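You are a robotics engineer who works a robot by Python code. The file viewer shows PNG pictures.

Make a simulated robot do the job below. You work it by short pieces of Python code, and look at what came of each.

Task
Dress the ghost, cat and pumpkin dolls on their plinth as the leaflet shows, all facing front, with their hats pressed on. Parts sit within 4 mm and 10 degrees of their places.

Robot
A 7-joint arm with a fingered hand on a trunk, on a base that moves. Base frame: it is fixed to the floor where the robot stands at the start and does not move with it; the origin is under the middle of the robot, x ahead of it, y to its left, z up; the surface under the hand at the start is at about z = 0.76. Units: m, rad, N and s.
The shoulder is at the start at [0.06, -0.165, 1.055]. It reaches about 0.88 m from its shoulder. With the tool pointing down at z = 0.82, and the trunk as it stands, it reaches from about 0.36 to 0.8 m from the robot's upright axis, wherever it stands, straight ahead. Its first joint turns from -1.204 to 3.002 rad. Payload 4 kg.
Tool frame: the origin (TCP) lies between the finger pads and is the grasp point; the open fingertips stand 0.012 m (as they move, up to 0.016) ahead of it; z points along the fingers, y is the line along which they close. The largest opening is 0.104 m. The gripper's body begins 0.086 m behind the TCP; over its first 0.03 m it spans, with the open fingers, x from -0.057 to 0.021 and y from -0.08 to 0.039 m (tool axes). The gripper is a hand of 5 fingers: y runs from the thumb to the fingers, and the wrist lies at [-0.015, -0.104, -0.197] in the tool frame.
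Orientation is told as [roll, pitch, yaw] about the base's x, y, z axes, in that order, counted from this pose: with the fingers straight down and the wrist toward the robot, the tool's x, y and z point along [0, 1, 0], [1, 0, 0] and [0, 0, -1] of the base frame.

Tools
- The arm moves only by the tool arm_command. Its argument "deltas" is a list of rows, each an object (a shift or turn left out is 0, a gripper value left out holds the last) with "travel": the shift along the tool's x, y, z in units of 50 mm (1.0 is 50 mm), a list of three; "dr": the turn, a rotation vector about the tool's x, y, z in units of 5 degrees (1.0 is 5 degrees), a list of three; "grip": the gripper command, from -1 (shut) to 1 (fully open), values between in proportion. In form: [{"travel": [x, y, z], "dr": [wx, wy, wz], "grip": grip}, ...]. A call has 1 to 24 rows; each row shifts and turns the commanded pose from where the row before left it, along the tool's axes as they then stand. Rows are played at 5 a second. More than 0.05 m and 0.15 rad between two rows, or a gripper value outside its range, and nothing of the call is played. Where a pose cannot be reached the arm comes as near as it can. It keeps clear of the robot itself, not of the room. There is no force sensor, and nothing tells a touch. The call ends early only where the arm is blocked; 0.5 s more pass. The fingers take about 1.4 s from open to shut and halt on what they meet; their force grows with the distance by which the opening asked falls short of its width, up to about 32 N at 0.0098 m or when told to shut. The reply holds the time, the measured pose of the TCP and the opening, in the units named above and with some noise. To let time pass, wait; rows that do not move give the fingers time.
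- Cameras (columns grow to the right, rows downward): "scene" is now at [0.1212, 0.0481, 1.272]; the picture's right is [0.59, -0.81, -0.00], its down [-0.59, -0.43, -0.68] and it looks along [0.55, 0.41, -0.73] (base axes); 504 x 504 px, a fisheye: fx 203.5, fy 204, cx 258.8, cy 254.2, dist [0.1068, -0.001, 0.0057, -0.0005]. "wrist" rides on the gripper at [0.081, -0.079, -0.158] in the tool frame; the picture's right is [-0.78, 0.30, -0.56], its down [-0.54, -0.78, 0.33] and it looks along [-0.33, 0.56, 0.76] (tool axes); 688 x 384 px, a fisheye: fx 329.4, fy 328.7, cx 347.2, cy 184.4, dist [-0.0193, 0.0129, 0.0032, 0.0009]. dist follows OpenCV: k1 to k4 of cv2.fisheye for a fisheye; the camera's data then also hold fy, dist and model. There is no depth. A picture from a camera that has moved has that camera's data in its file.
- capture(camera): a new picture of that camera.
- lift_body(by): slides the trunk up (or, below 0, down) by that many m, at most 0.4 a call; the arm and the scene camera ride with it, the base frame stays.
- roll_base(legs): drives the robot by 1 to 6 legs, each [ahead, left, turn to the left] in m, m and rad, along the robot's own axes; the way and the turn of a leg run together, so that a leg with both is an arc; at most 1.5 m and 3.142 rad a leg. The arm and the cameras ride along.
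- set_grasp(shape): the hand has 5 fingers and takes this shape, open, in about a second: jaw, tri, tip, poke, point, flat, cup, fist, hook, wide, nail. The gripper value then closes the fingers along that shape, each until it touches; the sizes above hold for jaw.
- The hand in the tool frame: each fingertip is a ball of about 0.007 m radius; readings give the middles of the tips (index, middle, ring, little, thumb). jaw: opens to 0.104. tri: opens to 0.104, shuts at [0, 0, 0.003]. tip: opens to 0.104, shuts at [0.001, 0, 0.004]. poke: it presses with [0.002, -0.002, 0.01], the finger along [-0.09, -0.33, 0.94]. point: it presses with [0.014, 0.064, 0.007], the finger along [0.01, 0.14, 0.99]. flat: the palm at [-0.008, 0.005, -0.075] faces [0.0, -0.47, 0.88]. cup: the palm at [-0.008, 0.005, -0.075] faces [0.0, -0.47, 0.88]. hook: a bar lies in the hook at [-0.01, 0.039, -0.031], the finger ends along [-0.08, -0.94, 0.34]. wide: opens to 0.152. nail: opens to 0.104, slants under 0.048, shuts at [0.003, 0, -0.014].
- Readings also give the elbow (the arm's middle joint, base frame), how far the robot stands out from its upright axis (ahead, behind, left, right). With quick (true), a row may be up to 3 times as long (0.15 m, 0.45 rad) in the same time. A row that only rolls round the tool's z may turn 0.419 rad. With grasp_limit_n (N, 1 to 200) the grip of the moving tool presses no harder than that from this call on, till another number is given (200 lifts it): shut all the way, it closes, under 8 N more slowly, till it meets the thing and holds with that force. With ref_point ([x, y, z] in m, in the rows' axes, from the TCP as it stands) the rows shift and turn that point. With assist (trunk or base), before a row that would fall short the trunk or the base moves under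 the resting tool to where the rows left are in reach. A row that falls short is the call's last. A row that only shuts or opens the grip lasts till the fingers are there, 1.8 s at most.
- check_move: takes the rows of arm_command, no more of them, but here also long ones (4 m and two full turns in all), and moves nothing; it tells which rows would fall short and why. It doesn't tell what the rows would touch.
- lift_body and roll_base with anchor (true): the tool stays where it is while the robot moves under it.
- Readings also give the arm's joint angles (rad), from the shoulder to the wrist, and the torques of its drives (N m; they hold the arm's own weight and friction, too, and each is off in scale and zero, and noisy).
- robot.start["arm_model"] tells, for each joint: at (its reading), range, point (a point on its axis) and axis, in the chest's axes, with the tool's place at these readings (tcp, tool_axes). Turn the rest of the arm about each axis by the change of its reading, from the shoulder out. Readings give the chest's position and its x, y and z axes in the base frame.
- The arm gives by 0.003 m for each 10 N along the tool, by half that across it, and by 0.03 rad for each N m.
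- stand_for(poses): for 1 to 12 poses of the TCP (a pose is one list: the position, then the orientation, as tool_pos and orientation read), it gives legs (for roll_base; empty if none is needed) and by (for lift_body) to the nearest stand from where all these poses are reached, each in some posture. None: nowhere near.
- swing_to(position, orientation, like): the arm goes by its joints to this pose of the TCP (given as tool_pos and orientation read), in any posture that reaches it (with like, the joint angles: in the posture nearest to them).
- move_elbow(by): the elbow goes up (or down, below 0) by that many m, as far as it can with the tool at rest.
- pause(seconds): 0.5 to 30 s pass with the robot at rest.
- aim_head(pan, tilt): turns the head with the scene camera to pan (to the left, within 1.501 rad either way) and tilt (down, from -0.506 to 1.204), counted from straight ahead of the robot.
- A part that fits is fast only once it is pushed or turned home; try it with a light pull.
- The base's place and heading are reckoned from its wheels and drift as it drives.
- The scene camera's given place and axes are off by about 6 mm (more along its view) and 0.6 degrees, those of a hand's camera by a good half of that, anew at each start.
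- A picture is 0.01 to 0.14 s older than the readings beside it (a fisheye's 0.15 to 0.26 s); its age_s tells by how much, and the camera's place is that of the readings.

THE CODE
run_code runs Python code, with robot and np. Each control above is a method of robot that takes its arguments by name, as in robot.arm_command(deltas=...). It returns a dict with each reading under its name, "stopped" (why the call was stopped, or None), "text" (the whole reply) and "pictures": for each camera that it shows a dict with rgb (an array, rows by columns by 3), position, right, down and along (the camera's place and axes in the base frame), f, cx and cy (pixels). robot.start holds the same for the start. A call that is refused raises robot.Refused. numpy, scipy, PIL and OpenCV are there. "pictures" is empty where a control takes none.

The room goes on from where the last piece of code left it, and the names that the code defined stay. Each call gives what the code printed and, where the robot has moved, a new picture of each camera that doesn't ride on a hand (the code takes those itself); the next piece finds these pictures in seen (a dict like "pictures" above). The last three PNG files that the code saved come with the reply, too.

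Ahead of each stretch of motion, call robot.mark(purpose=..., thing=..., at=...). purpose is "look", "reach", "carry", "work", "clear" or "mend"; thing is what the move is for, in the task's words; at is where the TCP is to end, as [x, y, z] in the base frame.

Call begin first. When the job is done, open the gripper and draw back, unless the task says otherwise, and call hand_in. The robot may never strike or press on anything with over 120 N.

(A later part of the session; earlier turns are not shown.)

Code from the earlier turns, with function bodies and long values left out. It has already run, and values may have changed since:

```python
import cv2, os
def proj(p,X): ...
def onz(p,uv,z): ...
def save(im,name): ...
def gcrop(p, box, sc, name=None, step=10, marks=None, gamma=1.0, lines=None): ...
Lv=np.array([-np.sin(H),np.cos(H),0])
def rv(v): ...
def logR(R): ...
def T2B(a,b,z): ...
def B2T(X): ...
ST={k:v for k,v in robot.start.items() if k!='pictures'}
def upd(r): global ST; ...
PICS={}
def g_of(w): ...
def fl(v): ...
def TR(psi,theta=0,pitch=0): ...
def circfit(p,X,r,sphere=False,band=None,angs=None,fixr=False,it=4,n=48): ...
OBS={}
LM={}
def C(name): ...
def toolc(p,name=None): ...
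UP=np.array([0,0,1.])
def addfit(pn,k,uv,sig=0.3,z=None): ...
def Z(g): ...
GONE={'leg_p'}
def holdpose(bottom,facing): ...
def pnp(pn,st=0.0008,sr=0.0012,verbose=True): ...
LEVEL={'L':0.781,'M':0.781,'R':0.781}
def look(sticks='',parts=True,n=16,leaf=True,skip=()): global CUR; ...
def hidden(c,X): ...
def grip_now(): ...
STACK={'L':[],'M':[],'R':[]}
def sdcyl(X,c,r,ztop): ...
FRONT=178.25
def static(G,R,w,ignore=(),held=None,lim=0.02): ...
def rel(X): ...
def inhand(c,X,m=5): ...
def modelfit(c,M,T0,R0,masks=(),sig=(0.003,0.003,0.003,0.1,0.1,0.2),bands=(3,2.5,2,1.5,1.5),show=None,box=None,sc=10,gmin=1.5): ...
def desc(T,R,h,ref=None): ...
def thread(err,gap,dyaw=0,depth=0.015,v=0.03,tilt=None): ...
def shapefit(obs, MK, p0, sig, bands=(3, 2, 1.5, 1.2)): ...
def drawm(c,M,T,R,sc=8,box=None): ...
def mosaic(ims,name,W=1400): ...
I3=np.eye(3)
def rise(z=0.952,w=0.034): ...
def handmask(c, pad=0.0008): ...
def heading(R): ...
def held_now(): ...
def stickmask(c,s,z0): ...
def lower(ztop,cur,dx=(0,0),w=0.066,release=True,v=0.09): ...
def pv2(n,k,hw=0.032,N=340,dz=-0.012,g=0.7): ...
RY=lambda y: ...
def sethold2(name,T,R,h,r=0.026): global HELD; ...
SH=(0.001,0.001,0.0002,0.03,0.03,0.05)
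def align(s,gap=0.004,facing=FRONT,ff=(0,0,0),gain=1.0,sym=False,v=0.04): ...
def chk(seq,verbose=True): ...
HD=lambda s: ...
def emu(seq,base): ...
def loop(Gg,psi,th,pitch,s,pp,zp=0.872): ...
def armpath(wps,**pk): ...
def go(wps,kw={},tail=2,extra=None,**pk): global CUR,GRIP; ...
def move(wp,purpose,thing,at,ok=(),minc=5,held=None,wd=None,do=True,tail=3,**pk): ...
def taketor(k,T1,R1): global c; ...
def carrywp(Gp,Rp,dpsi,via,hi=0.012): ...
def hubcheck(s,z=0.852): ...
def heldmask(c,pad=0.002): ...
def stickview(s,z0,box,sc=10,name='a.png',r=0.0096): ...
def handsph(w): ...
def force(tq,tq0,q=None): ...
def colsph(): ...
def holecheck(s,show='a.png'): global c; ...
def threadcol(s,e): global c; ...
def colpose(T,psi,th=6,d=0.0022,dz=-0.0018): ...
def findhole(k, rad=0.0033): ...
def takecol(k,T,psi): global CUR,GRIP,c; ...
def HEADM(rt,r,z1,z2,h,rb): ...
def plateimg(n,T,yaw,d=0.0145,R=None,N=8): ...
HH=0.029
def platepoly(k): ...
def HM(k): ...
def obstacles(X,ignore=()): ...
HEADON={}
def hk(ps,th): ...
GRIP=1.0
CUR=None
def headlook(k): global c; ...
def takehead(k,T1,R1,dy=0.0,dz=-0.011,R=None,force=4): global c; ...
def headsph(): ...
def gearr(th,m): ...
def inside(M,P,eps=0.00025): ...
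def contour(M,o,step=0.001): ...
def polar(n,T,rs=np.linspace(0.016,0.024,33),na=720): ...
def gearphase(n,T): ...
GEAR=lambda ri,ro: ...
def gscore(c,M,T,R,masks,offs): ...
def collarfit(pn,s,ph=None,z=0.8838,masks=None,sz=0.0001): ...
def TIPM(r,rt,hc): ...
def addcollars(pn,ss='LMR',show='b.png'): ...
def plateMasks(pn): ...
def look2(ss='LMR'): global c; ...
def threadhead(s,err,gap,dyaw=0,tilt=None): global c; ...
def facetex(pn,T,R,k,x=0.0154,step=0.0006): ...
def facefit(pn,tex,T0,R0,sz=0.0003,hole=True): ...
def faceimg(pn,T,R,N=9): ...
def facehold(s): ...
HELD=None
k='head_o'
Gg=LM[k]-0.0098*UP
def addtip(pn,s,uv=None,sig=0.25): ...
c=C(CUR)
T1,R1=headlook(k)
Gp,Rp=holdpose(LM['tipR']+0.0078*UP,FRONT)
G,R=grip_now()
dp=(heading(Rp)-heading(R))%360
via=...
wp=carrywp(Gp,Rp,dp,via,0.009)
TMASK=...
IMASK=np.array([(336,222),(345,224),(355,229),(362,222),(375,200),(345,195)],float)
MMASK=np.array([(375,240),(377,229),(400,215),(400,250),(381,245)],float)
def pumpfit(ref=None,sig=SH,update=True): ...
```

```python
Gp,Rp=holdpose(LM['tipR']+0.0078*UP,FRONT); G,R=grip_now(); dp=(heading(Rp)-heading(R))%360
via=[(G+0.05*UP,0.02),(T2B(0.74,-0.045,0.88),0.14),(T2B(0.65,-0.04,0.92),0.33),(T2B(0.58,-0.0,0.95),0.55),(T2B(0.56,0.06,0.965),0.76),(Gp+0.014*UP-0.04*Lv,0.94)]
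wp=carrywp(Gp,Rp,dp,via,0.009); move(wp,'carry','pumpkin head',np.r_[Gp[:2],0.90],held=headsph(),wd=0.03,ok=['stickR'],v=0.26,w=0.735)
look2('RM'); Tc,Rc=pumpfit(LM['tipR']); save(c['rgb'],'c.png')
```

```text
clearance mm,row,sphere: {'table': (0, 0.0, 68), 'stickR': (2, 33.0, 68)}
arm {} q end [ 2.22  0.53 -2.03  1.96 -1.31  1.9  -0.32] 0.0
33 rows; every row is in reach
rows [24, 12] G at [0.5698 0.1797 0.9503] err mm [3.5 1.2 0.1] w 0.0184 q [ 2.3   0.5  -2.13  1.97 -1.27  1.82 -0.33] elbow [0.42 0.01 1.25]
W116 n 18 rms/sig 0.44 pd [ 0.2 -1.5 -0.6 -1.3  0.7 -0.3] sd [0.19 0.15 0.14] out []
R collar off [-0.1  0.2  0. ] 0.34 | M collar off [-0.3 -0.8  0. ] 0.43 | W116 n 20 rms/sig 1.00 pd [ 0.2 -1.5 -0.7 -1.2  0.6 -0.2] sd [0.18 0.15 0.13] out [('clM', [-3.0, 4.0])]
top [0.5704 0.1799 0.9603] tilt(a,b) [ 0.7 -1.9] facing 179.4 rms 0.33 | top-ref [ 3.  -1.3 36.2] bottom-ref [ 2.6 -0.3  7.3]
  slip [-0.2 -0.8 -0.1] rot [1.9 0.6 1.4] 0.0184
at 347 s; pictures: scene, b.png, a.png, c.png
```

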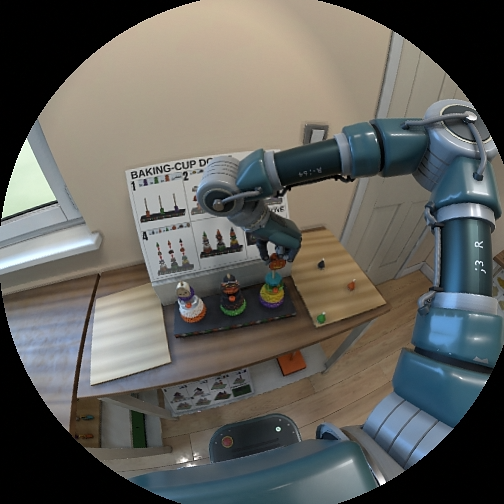

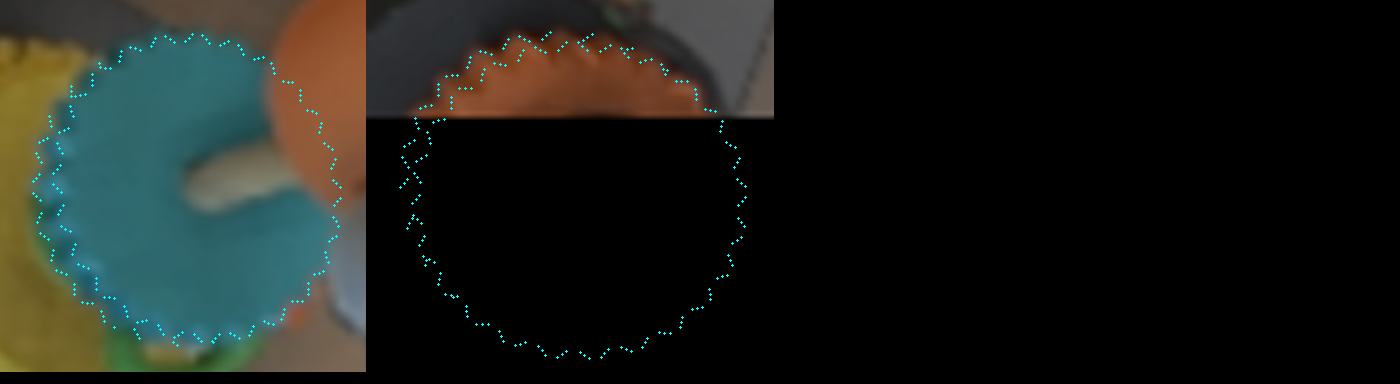

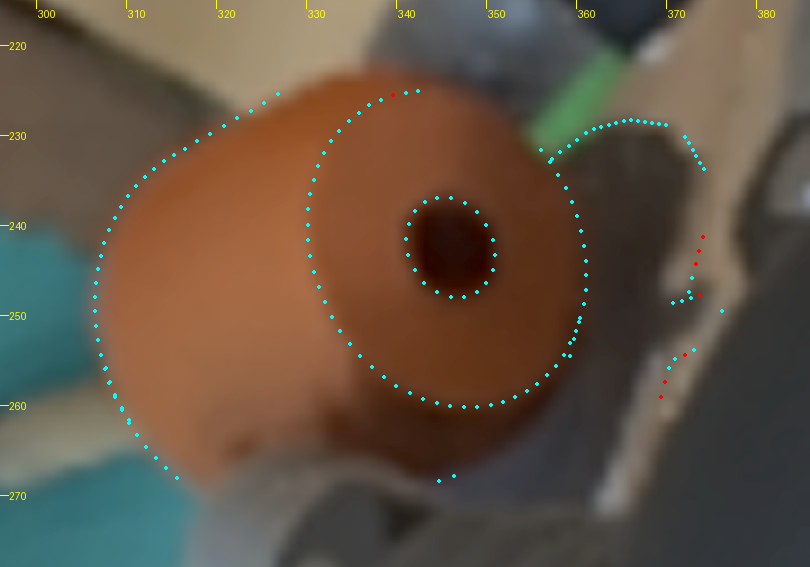

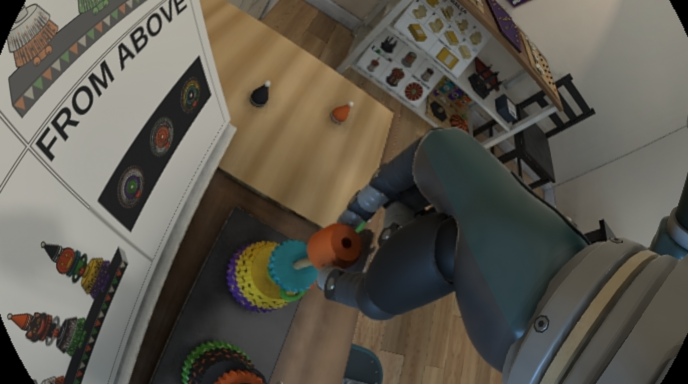

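```python
align('R',0.005,gain=0.95); look2('R'); Tc,Rc=pumpfit(LM['tipR']); e=B2T(Tc-HH*Rc@UP-LM['tipR']); print(e)
assert np.hypot(e[0],e[1])<0.002
thread((e[0],e[1]),e[2],depth=0.014,v=0.025); prev=c; look2('R'); T0=held_now(); print('hand-side',np.round(B2T(T0-LM['tipR'])*1e3,1)); Tc,Rc=pumpfit(LM['tipR'],sig=(0.002,0.002,0.001,0.05,0.05,0.06),update=False)
mosaic([gcrop(x,(285,190,390,300),6.6,gamma=0.8) for x in (prev,c)],'b.png')
```

```text
rows [6] G at [0.5662 0.1803 0.9479] err mm [-0.6  1.4  0.2] w 0.018 q [ 2.3   0.47 -2.13  1.98 -1.27  1.83 -0.29] elbow [0.42 0.02 1.25]
W117 n 17 rms/sig 0.43 pd [ 0.9 -1.4 -0.3  1.1 -0.2 -0.1] sd [0.19 0.15 0.15] out []
R collar off [-0.3  0.2  0. ] 0.33 | W117 n 18 rms/sig 0.52 pd [ 0.9 -1.4 -0.3  1.2 -0.3  0.1] sd [0.19 0.15 0.15] out []
top [0.5678 0.1813 0.9578] tilt(a,b) [-0.3  0. ] facing 178.1 rms 0.35 | top-ref [ 0.4  0.1 33.7] bottom-ref [0.5 0.1 4.7]
  slip [ 0.1  0.2 -0.1] rot [-0.1 -0.3 -0.3] 0.018
[0.0005 0.0001 0.0047]
rows [7] G at [0.5664 0.1801 0.9296] err mm [0.  1.3 0.9] w 0.0178 q [ 2.26  0.47 -2.15  1.99 -1.29  1.81 -0.26] elbow [0.43 0.02 1.24]
W118 n 16 rms/sig 0.38 pd [ 0.8 -1.2 -0.1  0.9 -0.1  0.9] sd [0.17 0.13 0.15] out []
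R collar off [-0.2  0.1  0. ] 0.36 | W118 n 17 rms/sig 0.44 pd [ 0.8 -1.3 -0.1  0.9 -0.2  1. ] sd [0.17 0.13 0.14] out []
hand-side [ 0.5 -0.1 15.7]
top [0.568  0.181  0.9393] tilt(a,b) [-2.5 -1.1] facing 178.4 rms 0.34 | top-ref [ 0.6 -0.2 15.3] bottom-ref [  1.9   0.4 -13.7]
  slip [ 0.1 -0.1 -0.4] rot [ 1.1 -2.3  0.3] 0.0178
at 350 s; pictures: scene, a.png, b.png
```

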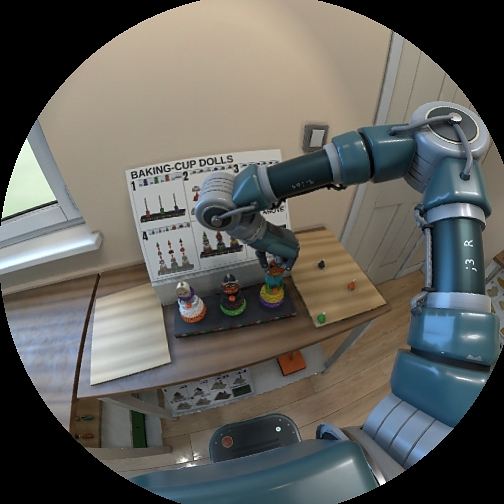

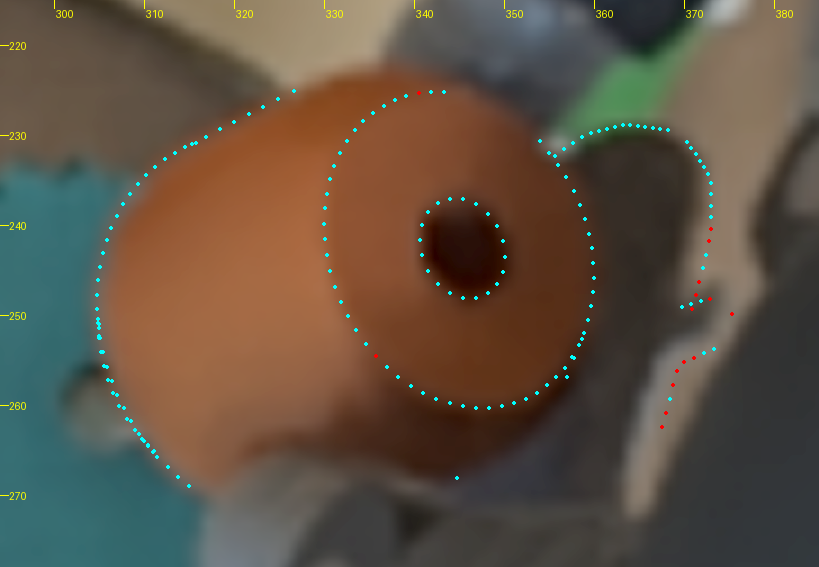

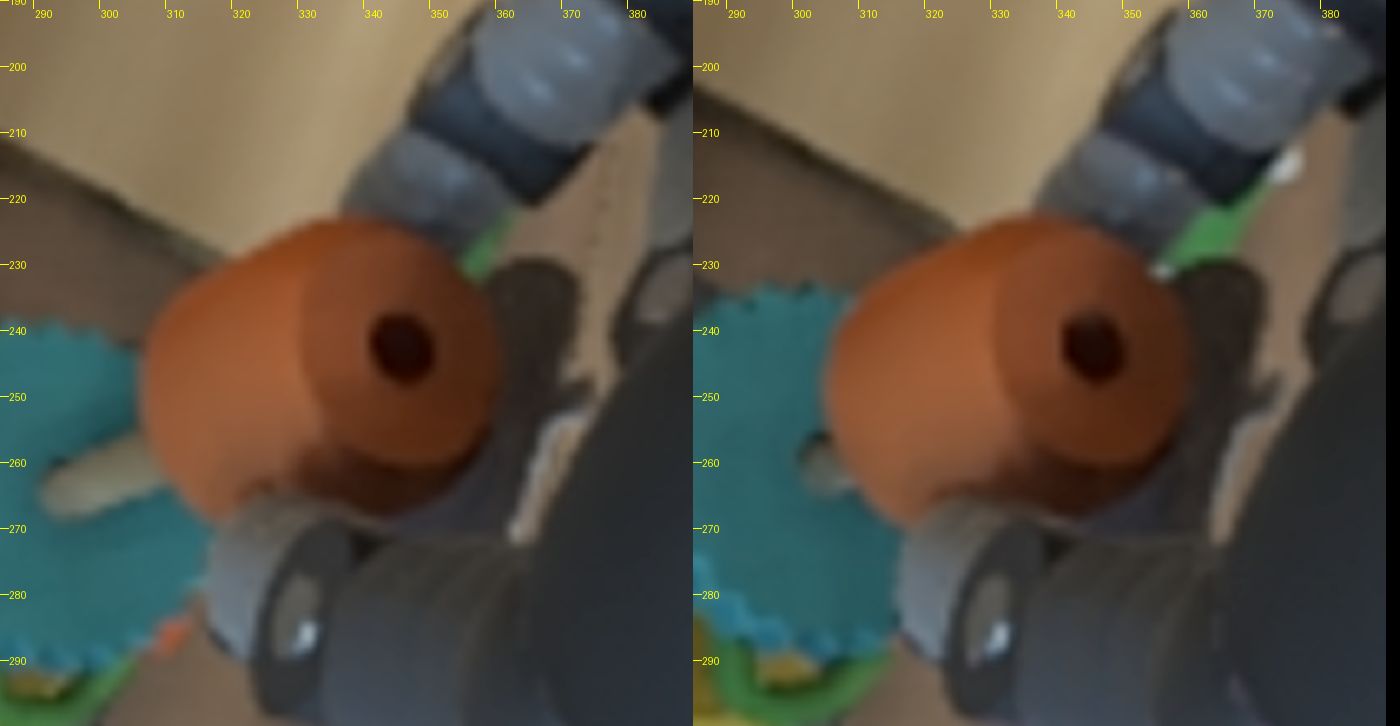

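```python
Th=circfit(c,circfit(c,Tc,0.0033)[0],0.0033)[0]; ims=[]
for y_ in (176,180,184,188):
    ims.append(drawm(c,HM('head_o'),Th,rv(np.radians(-1)*Lv)@RY(y_),sc=8,box=(338,222,381,280)))
c114=C('W114'); ims.append(drawm(c114,HM('head_o'),T1,R1,sc=8,box=(318,232,361,290)))
mosaic(ims,'a.png')
```

```text
at 350 s; pictures: a.png
```

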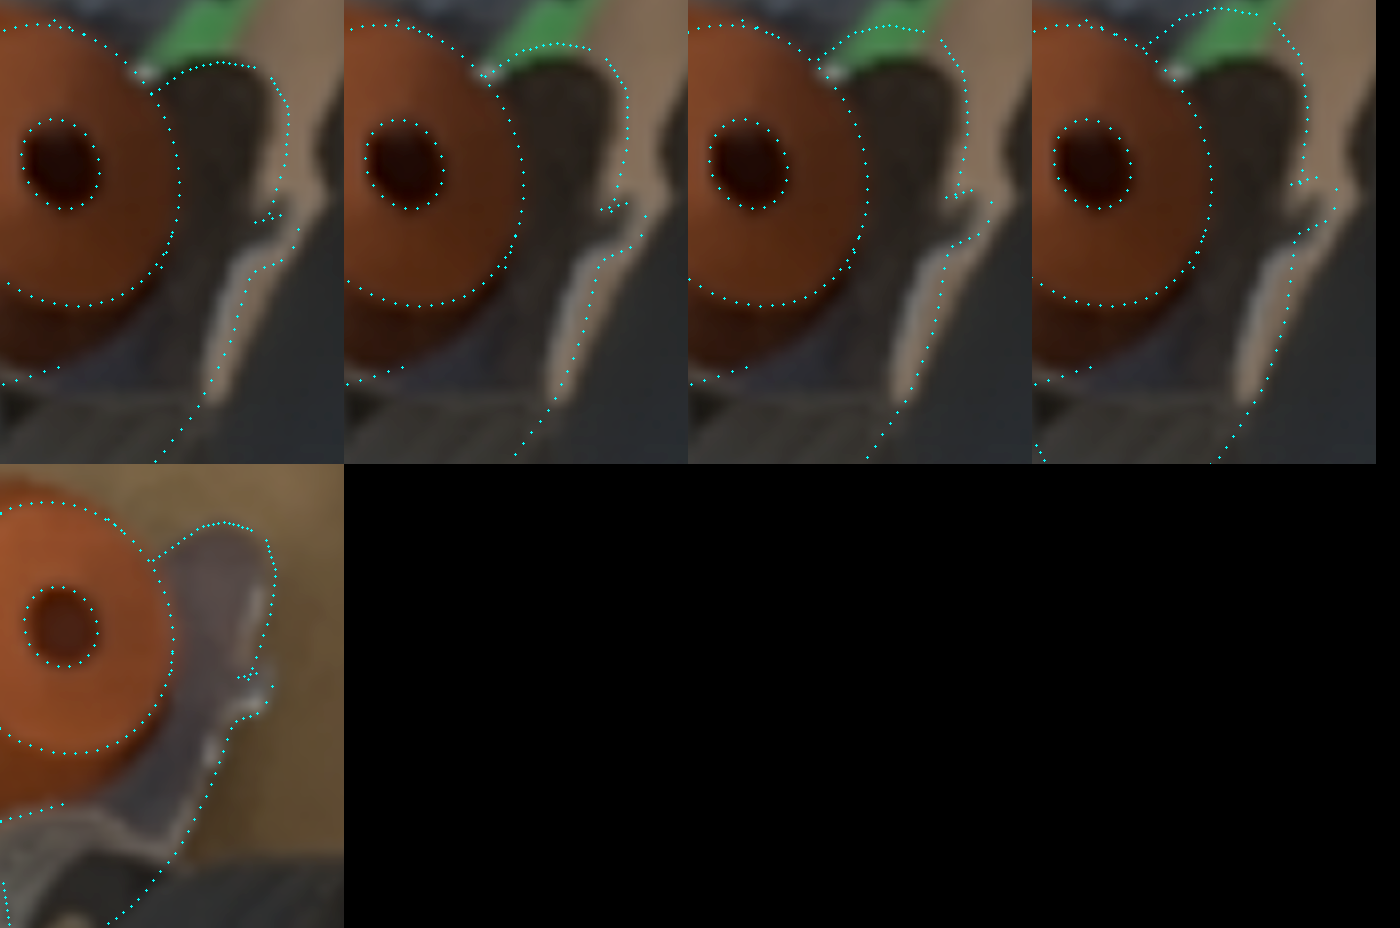

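```python
lower(0.9133,T0[2],(-0.0003,0),w=0.041,v=0.06); HELD=None; HEADON['R']='head_o'
c=look(''); addtip(CUR,'R'); pnp(CUR); c=C(CUR); T0=np.r_[LM['tipR'][:2],0.9128]
Tc,Rc=modelfit(c,HM('head_o'),T0,RY(FRONT),[TMASK+[0,8],MMASK,stickmask(c,'R',0.9128)],sig=(0.001,0.001,0.001,0.01,0.01,0.1),show='a.png',sc=8); desc(Tc,Rc,HH,T0)
LEVEL['R']=0.913; STACK['R']=STACK['R']+[(0.0142,0.9128)]
L=[]
for k_ in ('hat_k','hat_o','hat_g'):
    V=[]
    for n in PICS:
        if n[0]!='W': continue
        c_=C(n); X=LM[k_]-0.02*UP; u=proj(c_,X); d=c_['position']-X; el=np.degrees(np.arcsin(d[2]/np.linalg.norm(d)))
        if 25<u[0]<660 and 25<u[1]<360 and -d@c_['along']>0 and not inhand(c_,X,15) and el<55 and not hidden(c_,X): V.append((np.linalg.norm(d)/np.cos(np.radians(el)),n))
    L+=[(n,k_) for _,n in sorted(V)[:4]]
print(L); mosaic([pv2(n,k_,0.026,340,dz=-0.018) for n,k_ in L],'b.png')
```

```text
clearance mm,row,sphere: {'stickR': (4, 5.0, 27)}
5 rows; every row is in reach
rows [8] G at [0.5655 0.1789 0.9036] err mm [-1.2  0.1  0.6] w 0.0404 q [ 2.22  0.46 -2.18  2.   -1.33  1.76 -0.23] elbow [0.44 0.02 1.24]
W119 n 10 rms/sig 0.47 pd [ 1.5 -0.7 -0.4 -0.5  0.  -0.3] sd [0.18 0.14 0.23] out []
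tip R off [ 0.4  0.  -0. ] 0.4 | W119 n 11 rms/sig 0.66 pd [ 1.5 -0.7 -0.3 -0.2  0.2 -0.3] sd [0.18 0.13 0.2 ] out []
top [0.5681 0.1808 0.9149] tilt(a,b) [-0.8 -1.1] facing 175.7 rms 0.44 | top-ref [ 0.7 -0.5  2.1] bottom-ref [  1.1   0.1 -26.9]
[('W92', 'hat_k'), ('W91', 'hat_k'), ('W90', 'hat_k'), ('W63', 'hat_k'), ('W68', 'hat_o'), ('W75', 'hat_o'), ('W119', 'hat_o'), ('W67', 'hat_o'), ('W110', 'hat_g'), ('W109', 'hat_g'), ('W75', 'hat_g'), ('W68', 'hat_g')]
at 352 s; pictures: scene, a.png, b.png
```

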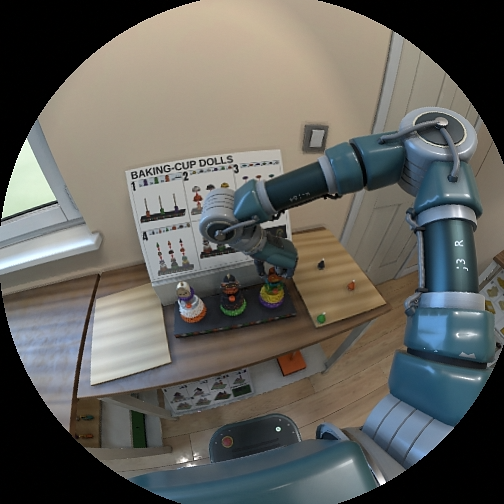

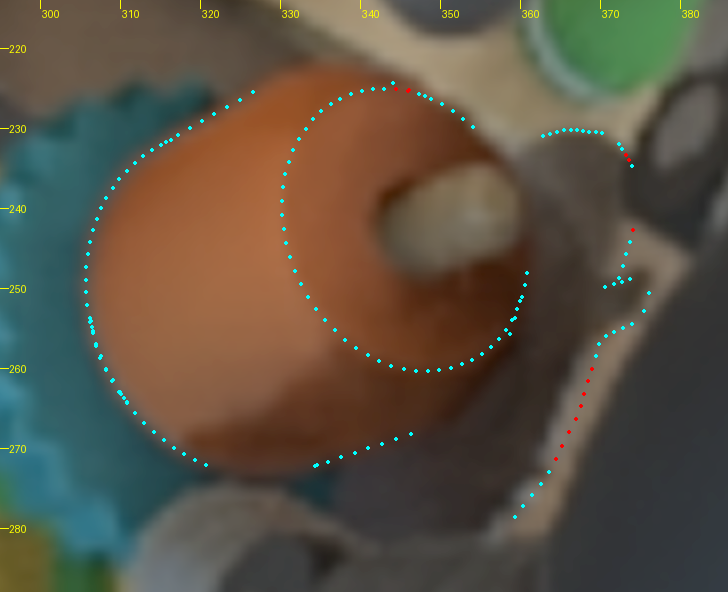

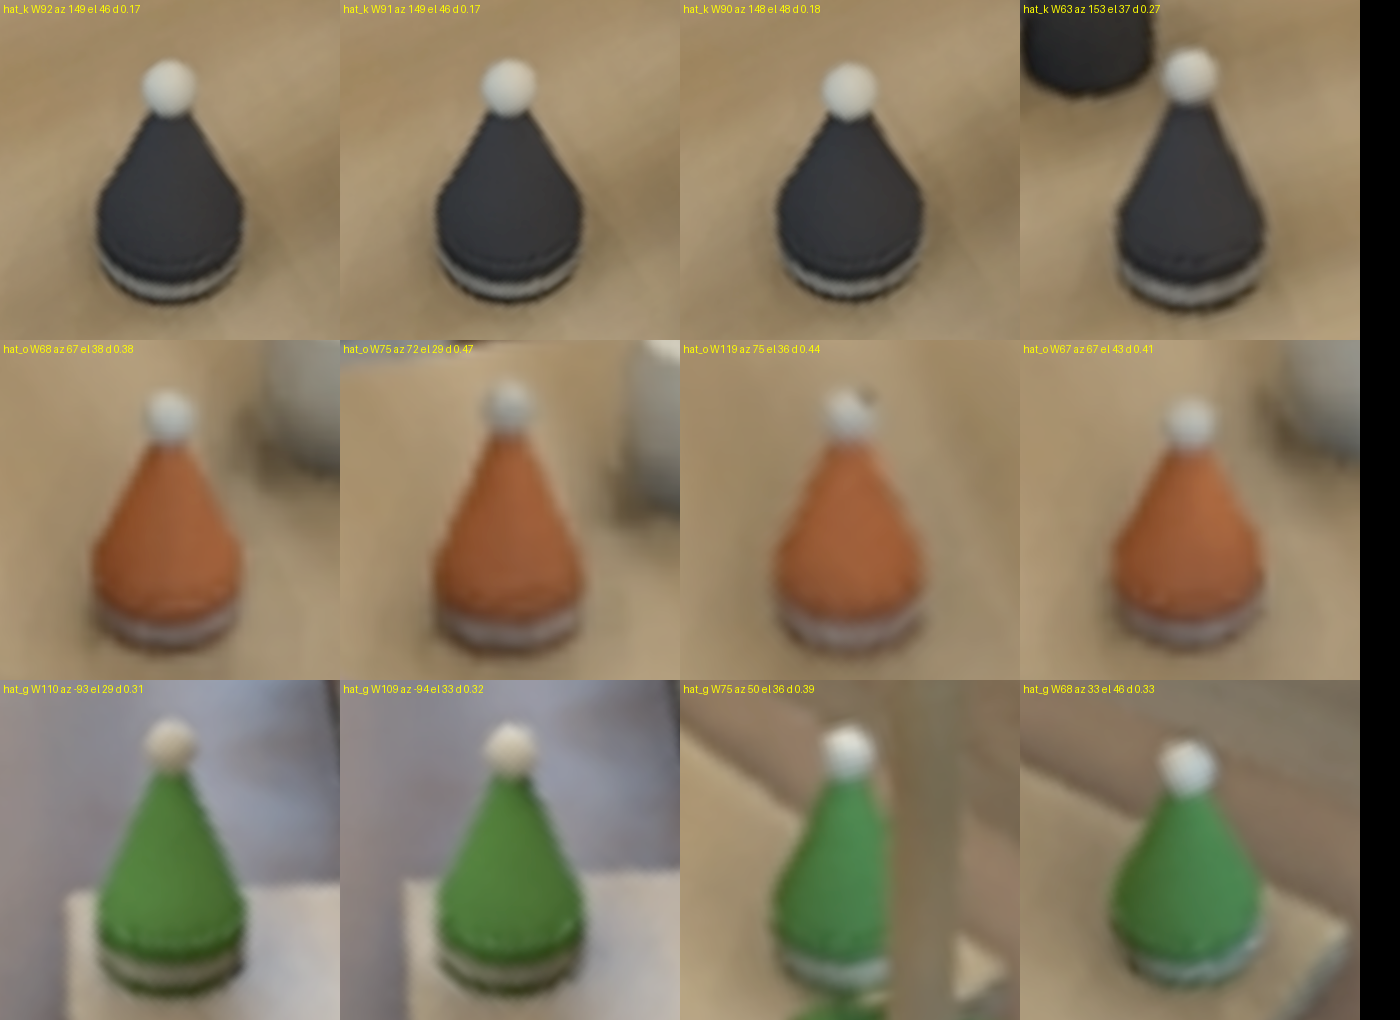

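```python
def HATM(r,hb,rc,zc,rt,zp,rp,b0,b1):
    # origin: pompom centre
    return [('cyl',0,0,-zp,-zp+hb,r,r,'b'),('cyl',0,0,-zp+hb,-zp+zc,rc,rt,''),('ell',0,0,0,(rp,rp,rp)),('ring',0,0,-zp+b0,r+0.0001),('ring',0,0,-zp+b1,r+0.0001),('ring',0,0,-zp+hb,r+0.00005)]
ap=np.array([11.2,9.5,11.0,34,1.8,37,4,1.5,5.5])*1e-3
OB=[('W92','hat_k'),('W90','hat_k'),('W63','hat_k'),('W110','hat_g'),('W109','hat_g'),('W68','hat_o'),('W5','hat_k')]
for it in range(2):
    ob=[]
    for n,k_ in OB:
        c_=C(n); Tc_,Rc_=modelfit(c_,HATM(*ap),LM[k_],I3,[],sig=(0.001,0.001,0.0002,1e-4,1e-4,1e-4),bands=(1.5,1.2,1.0)); ob.append((c_,Tc_,Rc_))
        if it: print(n,end=' '); desc(Tc_,Rc_,0.037,LM[k_])
    ap=shapefit(ob,HATM,ap,np.array([1,1,1,0.01,1,1,0.5,1,1])*1e-3,bands=(1.2,1.0)); print((ap*1e3).round(1))
mosaic([drawm(c_,HATM(*ap),T_,R_,sc=int(2.2*np.linalg.norm(c_['position']-T_)/0.06)) for c_,T_,R_ in ob],'a.png')
```

```text
[11.7  9.3 11.4 34.   2.3 36.8  3.8  2.5  6. ]
W92 top [ 0.6624 -0.0314  0.8061] tilt(a,b) [ 0. -0.] facing 346.7 rms 0.28 | top-ref [-0.7  0.4  0.2] bottom-ref [ -0.7   0.4 -36.8]
W90 top [ 0.6626 -0.0316  0.806 ] tilt(a,b) [ 0. -0.] facing 346.7 rms 0.27 | top-ref [-0.4  0.2  0.1] bottom-ref [ -0.4   0.2 -36.9]
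W63 top [ 0.6624 -0.0316  0.8059] tilt(a,b) [ 0. -0.] facing 346.7 rms 0.23 | top-ref [-0.6  0.3  0. ] bottom-ref [ -0.6   0.3 -37. ]
W110 top [0.4752 0.061  0.8057] tilt(a,b) [0. 0.] facing 346.7 rms 0.21 | top-ref [ 0.1 -1.1 -0. ] bottom-ref [  0.1  -1.1 -37. ]
W109 top [0.4751 0.0611 0.8057] tilt(a,b) [0. 0.] facing 346.7 rms 0.22 | top-ref [ 0.1 -1.  -0. ] bottom-ref [  0.1  -1.  -37. ]
W68 top [ 0.5517 -0.0867  0.806 ] tilt(a,b) [-0. -0.] facing 346.7 rms 0.23 | top-ref [0.8 0.6 0. ] bottom-ref [  0.8   0.6 -37. ]
W5 top [ 0.6626 -0.0322  0.806 ] tilt(a,b) [0. 0.] facing 346.7 rms 0.27 | top-ref [-0.4 -0.3  0.1] bottom-ref [ -0.4  -0.3 -36.9]
[11.8  9.3 11.5 34.   2.3 36.9  3.8  2.8  6.1]
at 352 s; pictures: a.png
```

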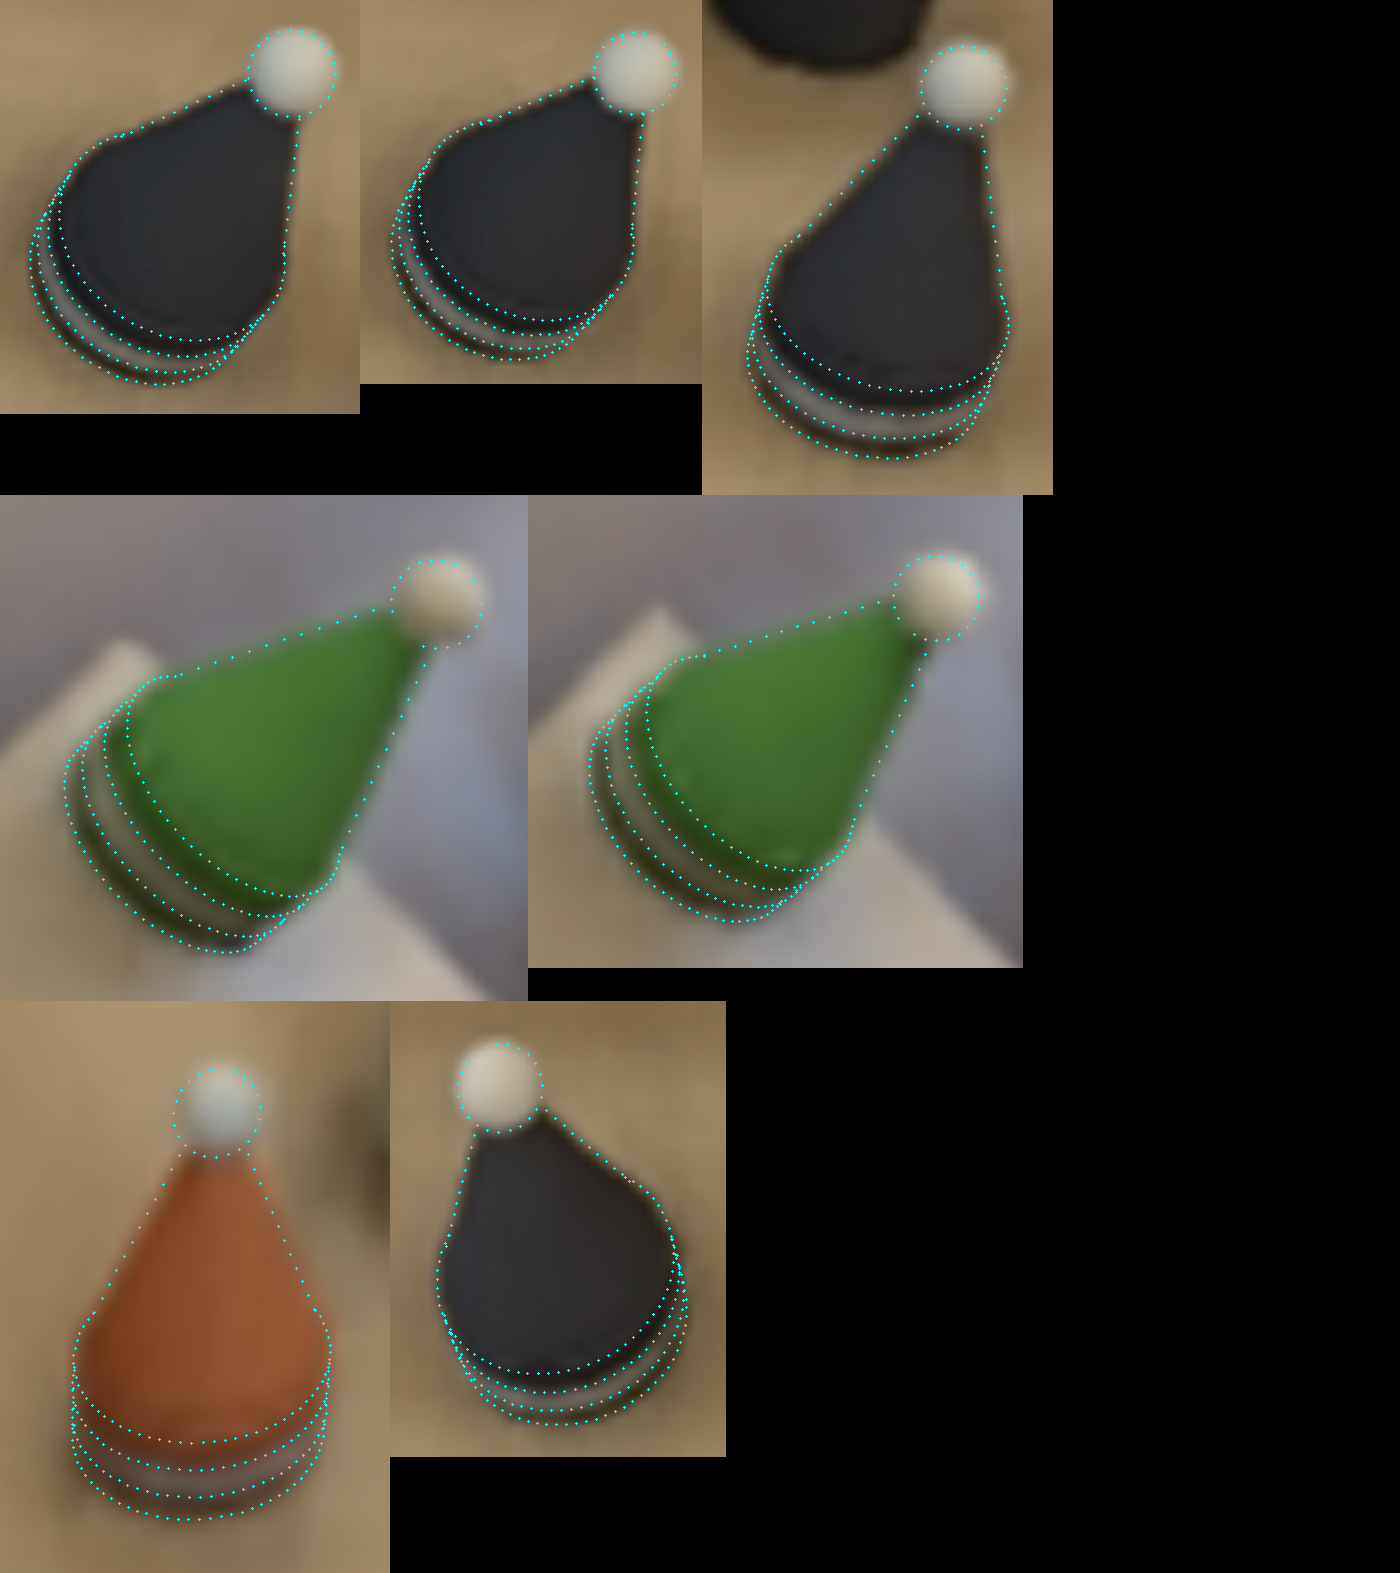

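```python
ap=np.array([11.7,9.6,11.4,34,2.3,36.9,3.8,2.8,6.1])*1e-3; MHAT=HATM(*ap); HZ=0.0369; TRAYZ=0.7689
_ob3=obstacles; HATON=set()
def sdhat(X,P):
    return np.min([sdcyl(X,P,0.0117,P[2]-HZ+0.0096)]+[sdcyl(X,P,r,P[2]-HZ+z) for r,z in [(0.0105,0.015),(0.0088,0.02),(0.007,0.025),(0.005,0.03),(0.004,0.0408)]],0)
def obstacles(X,ignore=()):
    D=_ob3(X,ignore)
    for k in list(D):
        if k[:3]=='hat': D[k]=sdhat(X,LM[k])
    for s in HATON:
        if not any(('dollhat'+s).startswith(i) for i in ignore): D['dollhat'+s]=sdhat(X,np.r_[LM['tip'+s][:2],0.9128+HZ])
    return D
def hatG(P): return P-(HZ-0.0095)*UP
for k_,ps in [('hat_g',-92),('hat_g',-105),('hat_o',-92),('hat_k',-92),('hat_k',-70)]:
    print(k_,ps,static(hatG(LM[k_]),TR(ps,14),0.034,['table'],lim=0.03))
HATON={'L','M','R'}
for s in 'LMR': print(s,static(np.r_[LM['tip'+s][:2],0.9223],TR(-92,14),0.034,['table'],lim=0.03))
HATON=set(); k='hat_g'; Gg=hatG(LM[k]); Rg=TR(-95,14); G,R=grip_now()
wp=[rise(0.948,0.041),(T2B(0.55,0.14,0.95),TR(-92,7),None),(T2B(0.49,0.075,0.89),TR(-94,13),g_of(0.034)),(Gg+0.06*UP,Rg,None),(Gg+0.04*UP,Rg,None),(Gg+0.016*UP,Rg,None)]
move(wp,'reach','green hat',Gg,do=False,v=0.2,blend=0.018)
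chk([(g,R_) for g,R_,_ in wp]+[(Gg,Rg),(Gg+0.07*UP,Rg),(T2B(0.52,0.12,0.955),Rg),(HD('L')+0.005*UP,TR(-92,14)),(np.r_[HD('L')[:2],0.912],TR(-92,14))]);
```

```text
hat_g -92 {'hat_g': (5, 0.0, 0)}
hat_g -105 {'hat_g': (5, 0.0, 0)}
hat_o -92 {'hat_o': (5, 0.0, 0)}
hat_k -92 {'hat_k': (5, 0.0, 0), 'leaflet': (19, 0.0, 60)}
hat_k -70 {'hat_k': (5, 0.0, 0)}
L {'dollhatL': (5, 0.0, 0), 'dollL7': (6, 0.0, 0), 'dollplateL': (8, 0.0, 11), 'stickL': (13, 0.0, 0)}
M {'dollhatM': (5, 0.0, 0), 'dollM7': (6, 0.0, 0), 'dollplateM': (8, 0.0, 10), 'stickM': (13, 0.0, 0)}
R {'dollhatR': (5, 0.0, 0), 'dollR7': (6, 0.0, 0), 'dollplateR': (6, 0.0, 10), 'stickR': (13, 0.0, 0)}
clearance mm,row,sphere: {'dollR7': (3, 0.0, 10), 'dollplateR': (3, 0.0, 27), 'stickR': (4, 0.0, 27), 'hat_g': (9, 10.0, 0), 'dollR6': (12, 0.0, 10)}
arm {} q end [ 1.71  1.04 -2.03  2.45 -2.02  1.95  0.01] 0.007
10 rows; every row is in reach
would fall short: row 4, 8 (row 4: joint 4 at its end (1 is at the shoulder); short by 0.01 m and 0.0 rad; another posture of the arm reaches the last pose; with assist the robot looks for a place from which the rows are in reach)
at 352 s; pictures: scene
```

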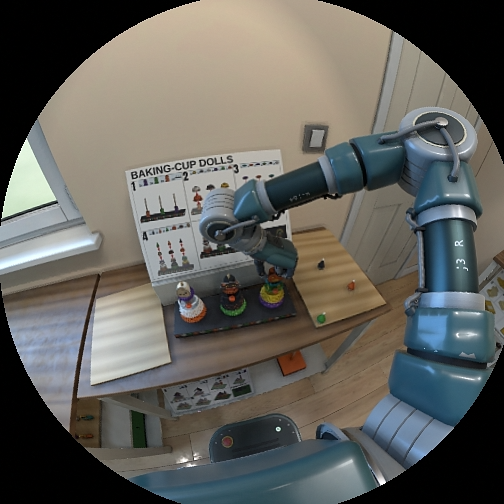

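```python
def hatwp(ps):
    Rg=TR(ps,14); return [rise(0.948,0.041),(T2B(0.55,0.14,0.952),TR(-100,7),None),(T2B(0.495,0.075,0.895),TR(ps+5,13),g_of(0.034)),(Gg+0.065*UP,Rg,None),(Gg+0.04*UP,Rg,None),(Gg+0.016*UP,Rg,None)],Rg
for ps in (-112,-125,-135):
    wp,Rg=hatwp(ps); print(ps,static(Gg,Rg,0.034,['table',k],lim=0.03)); move(wp,'reach','green hat',Gg,do=False,v=0.2,blend=0.018)
    chk([(g,R_) for g,R_,_ in wp]+[(Gg,Rg),(Gg+0.07*UP,Rg),(T2B(0.53,0.12,0.955),TR(ps+12,14)),(HD('L')+0.005*UP,TR(-92,14)),(np.r_[HD('L')[:2],0.912],TR(-92,14))]);
```

```text
-112 {}
clearance mm,row,sphere: {'dollR7': (3, 0.0, 10), 'dollplateR': (3, 0.0, 27), 'stickR': (4, 0.0, 27), 'hat_g': (9, 10.0, 0), 'dollR6': (12, 0.0, 10)}
arm {'dollplateR': (51, 27), 'dollR7': (59, 27)} q end [ 1.78  0.96 -2.08  2.37 -1.8   1.93  0.3 ] 0.0
10 rows; every row is in reach
every row is in reach
-125 {'dollplateR': (25, 0.0, 59)}
clearance mm,row,sphere: {'dollR7': (3, 0.0, 10), 'dollplateR': (3, 0.0, 27), 'stickR': (4, 0.0, 27), 'hat_g': (9, 10.0, 0), 'dollR6': (12, 0.0, 10)}
arm {'dollplateR': (31, 27), 'stickR': (45, 24), 'dollR7': (39, 26), 'dollR5': (53, 27), 'dollR6': (48, 27), 'dollR4': (60, 27)} q end [ 1.79  0.92 -2.08  2.28 -1.64  1.92  0.46] 0.0
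10 rows; every row is in reach
every row is in reach
-135 {'dollplateR': (9, 0.0, 59), 'stickR': (15, 0.0, 59), 'dollR7': (16, 0.0, 59)}
clearance mm,row,sphere: {'dollR7': (3, 0.0, 10), 'dollplateR': (3, 0.0, 27), 'stickR': (4, 0.0, 27), 'hat_g': (9, 11.0, 0), 'dollR6': (12, 0.0, 10)}
arm {'stickR': (29, 24), 'dollR7': (26, 26), 'dollplateR': (16, 26), 'dollR6': (37, 27), 'dollR4': (49, 27), 'dollR5': (43, 27)} q end [ 1.78  0.91 -2.06  2.21 -1.54  1.91  0.57] 0.0
11 rows; every row is in reach
every row is in reach
at 352 s; pictures: scene
```

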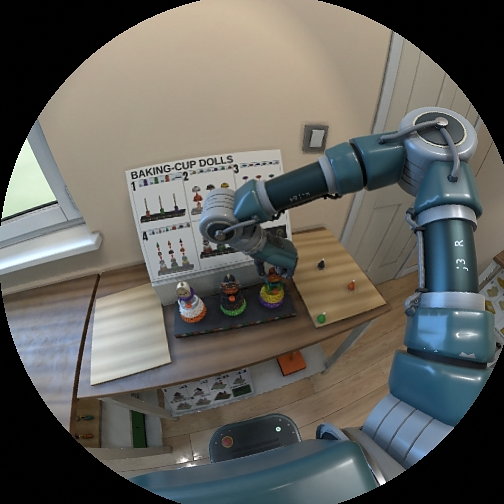

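```python
wp,Rg=hatwp(-112); wp[0]=rise(0.952,0.043); wp[1]=(T2B(0.55,0.135,0.955),TR(-100,7),None)
robot.mark(purpose='clear',thing='pumpkin head',at=fl(wp[0][0]))
move(wp,'reach','green hat',Gg,ok=[k,'dollR','dollplateR','stickR'],v=0.2,blend=0.016)
def hatlook(k):
    global c
    c=look('',skip=[k]); g=cv2.GaussianBlur(c['rgb'].astype(np.float32).min(2),(0,0),2.5); x,y=proj(c,LM[k]).round().astype(int); w=g[y-8:y+9,x-8:x+9]; j=np.unravel_index(w.argmax(),w.shape); uv=(x-8+j[1],y-8+j[0])
    addfit(CUR,k,uv); pnp(CUR); c=C(CUR)
    T1,R1=modelfit(c,MHAT,onz(c,OBS[(CUR,k)],LM[k][2]),I3,handmask(c,0.0005),sig=(0.001,0.001,0.0002,1e-4,1e-4,1e-4),bands=(2,1.5,1.2),show='a.png',box=(295,195,385,300),sc=8); desc(T1,R1,HZ,LM[k]); print(rel(hatG(T1))); save(c['rgb'],'b.png'); return T1
T1=hatlook(k)
```

```text
clearance mm,row,sphere: {'dollplateR': (3, 0.0, 27), 'dollR7': (4, 0.0, 10), 'stickR': (4, 0.0, 27), 'hat_g': (9, 11.0, 0), 'dollR6': (12, 0.0, 10)}
arm {'dollplateR': (51, 27), 'dollR7': (59, 27)} q end [ 1.78  0.96 -2.08  2.37 -1.8   1.93  0.3 ] 0.0
11 rows; every row is in reach
rows [14] G at [0.4753 0.0602 0.7938] err mm [ 0.2 -1.9 -0.5] w 0.0323 q [ 2.04  0.84 -2.37  2.39 -1.72  1.74  0.35] elbow [ 0.4  -0.09  1.14]
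W120 n 2 rms/sig 0.51 pd [ 0.4 -0.5  1.3 -0.5 -0.6 -0.2] sd [0.38 0.42 0.44] out []
W120 n 3 rms/sig 0.41 pd [ 0.3 -0.3  1.5 -0.5 -0.6 -0.2] sd [0.28 0.25 0.32] out []
top [0.4751 0.0619 0.8057] tilt(a,b) [-0.  0.] facing 346.7 rms 0.39 | top-ref [ 0.1 -0.2  0. ] bottom-ref [  0.1  -0.2 -36.9]
[ -1.2  -1.9 -16.9]
at 355 s; pictures: scene, a.png, b.png
```

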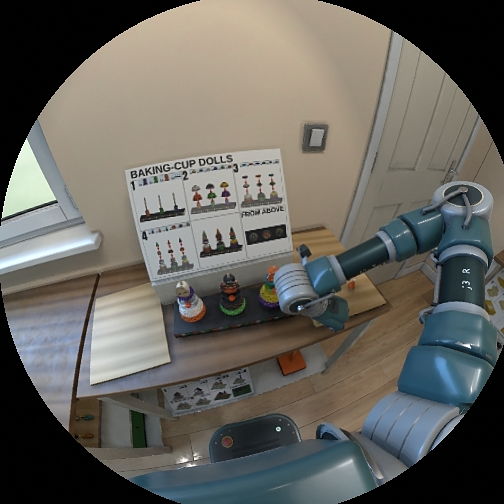

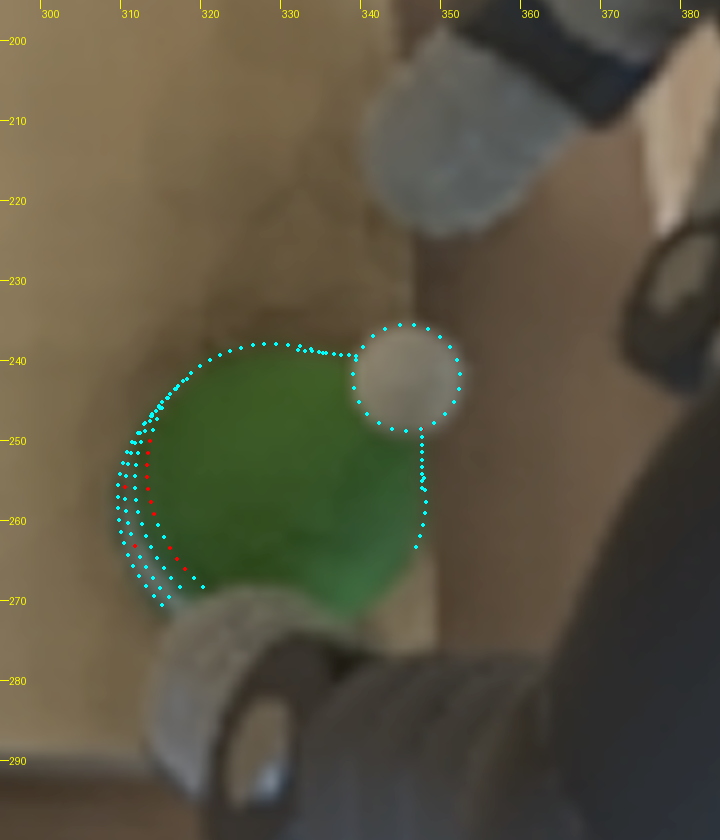

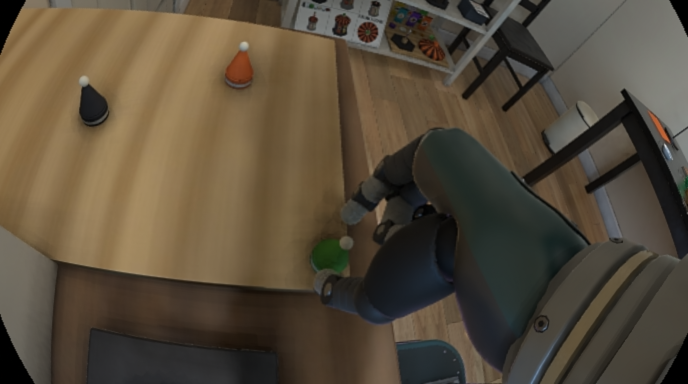

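```python
Gg=hatG(T1)-0.0003*UP; G,R=grip_now(); tq0=np.array(ST['joint torques'])
go([(Gg+0.009*UP,R,g_of(0.032)),(Gg,R,None)],v=0.035,blend=0.002,tail=2)
T1=hatlook(k); force(ST['joint torques'],tq0); print(ST['fingertips'][0],ST['fingertips'][4])
```

```text
rows [5] G at [0.4743 0.0639 0.7793] err mm [-0.8  2.   1.3] w 0.0317 q [ 1.98  0.81 -2.38  2.38 -1.75  1.72  0.38] elbow [ 0.41 -0.08  1.14]
W121 n 2 rms/sig 0.52 pd [ 0.2  0.1 -0.2  0.4 -0.3 -0.2] sd [0.38 0.41 0.41] out []
W121 n 3 rms/sig 0.47 pd [ 0.3 -0.  -0.3  0.3 -0.3 -0.1] sd [0.27 0.24 0.29] out []
top [0.4752 0.0625 0.806 ] tilt(a,b) [ 0. -0.] facing 346.7 rms 0.48 | top-ref [0.2 0.4 0.3] bottom-ref [  0.2   0.4 -36.6]
[ 1.1  1.1 -0.4]
F on hand (a,b,z) [ 0.  -1.4  1.6] res [ 0.12 -0.08 -0.23  0.35 -0.06  0.02 -0.09] Jz [-0.29  0.04 -0.16  0.    0.03 -0.12 -0.02]
[-0.0006, 0.0237, 0.0038] [0.0001, -0.024, 0.0027]
at 357 s; pictures: scene, a.png, b.png
```

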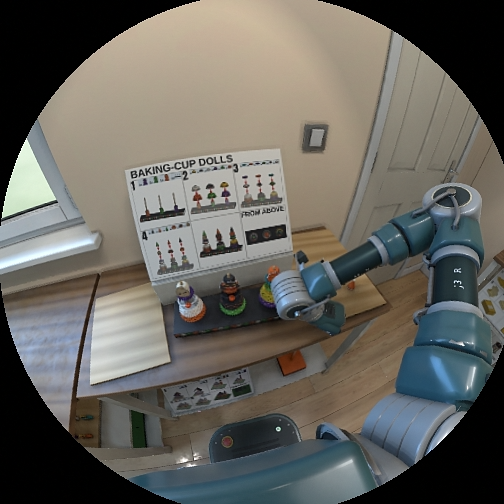

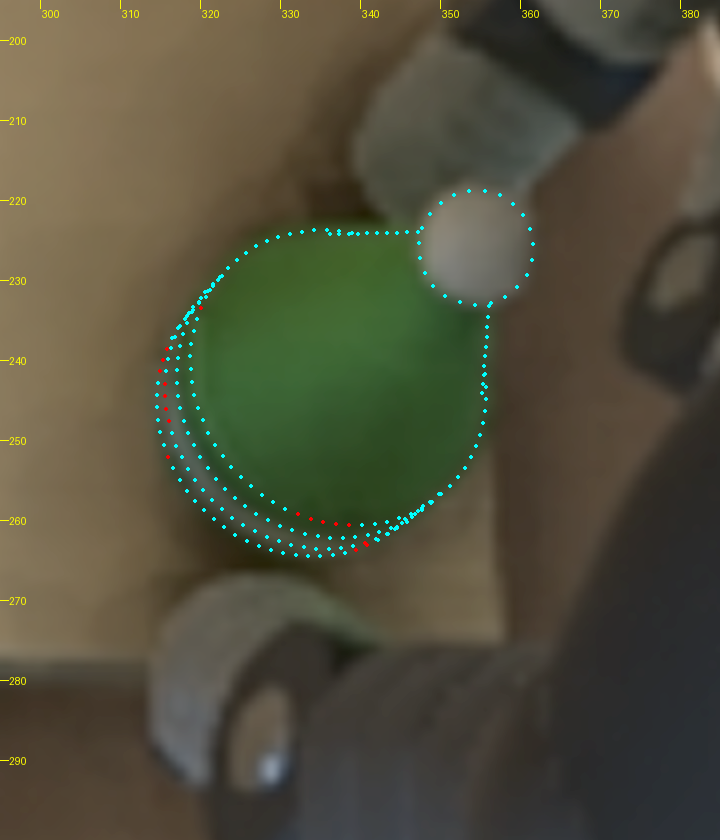

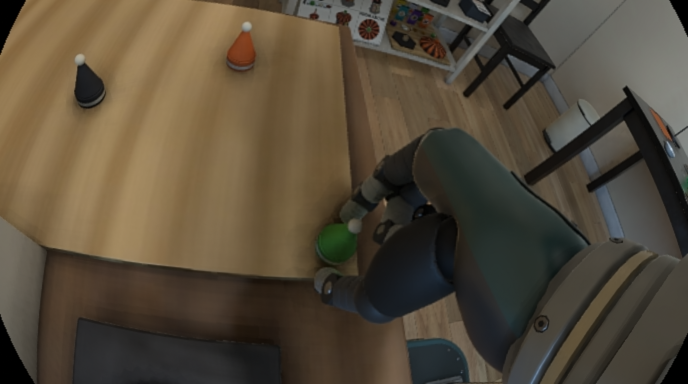

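```python
def closehat(k,T1):
    global c,GRIP,CUR
    r=upd(robot.arm_command(deltas=[Z(-1),Z(-1)],grasp_limit_n=4)); GRIP=-1; CUR=None; GONE.add(k)
    c=look(''); Tc,Rc=modelfit(c,MHAT,T1,I3,handmask(c,0.0003),sig=(0.003,0.003,0.0003,0.06,0.06,1e-4),bands=(4,3,2,1.5,1.2),show='a.png',box=(295,195,385,300),sc=8); desc(Tc,Rc,HZ,T1); print(rel(Tc-(HZ-0.0095)*Rc@UP),ST['width'],ST['fingertips'][0],ST['fingertips'][4]); sethold2(k,Tc,Rc,HZ,0.012); HELD['rb']=0.012
closehat(k,T1)
```

```text
W122 n 2 rms/sig 0.47 pd [ 0.2  0.1 -0.3  0.3 -0.3 -0.2] sd [0.38 0.4  0.4 ] out []
top [0.4761 0.0644 0.8062] tilt(a,b) [0.3 0.3] facing 346.7 rms 0.39 | top-ref [0.9 1.9 0.2] bottom-ref [  0.6   1.7 -36.6]
[ 1.2 -0.5  0.1] 0.0213 [0.0006, 0.0165, 0.0039] [-0.0002, -0.0188, 0.0035]
at 358 s; pictures: scene, a.png
```

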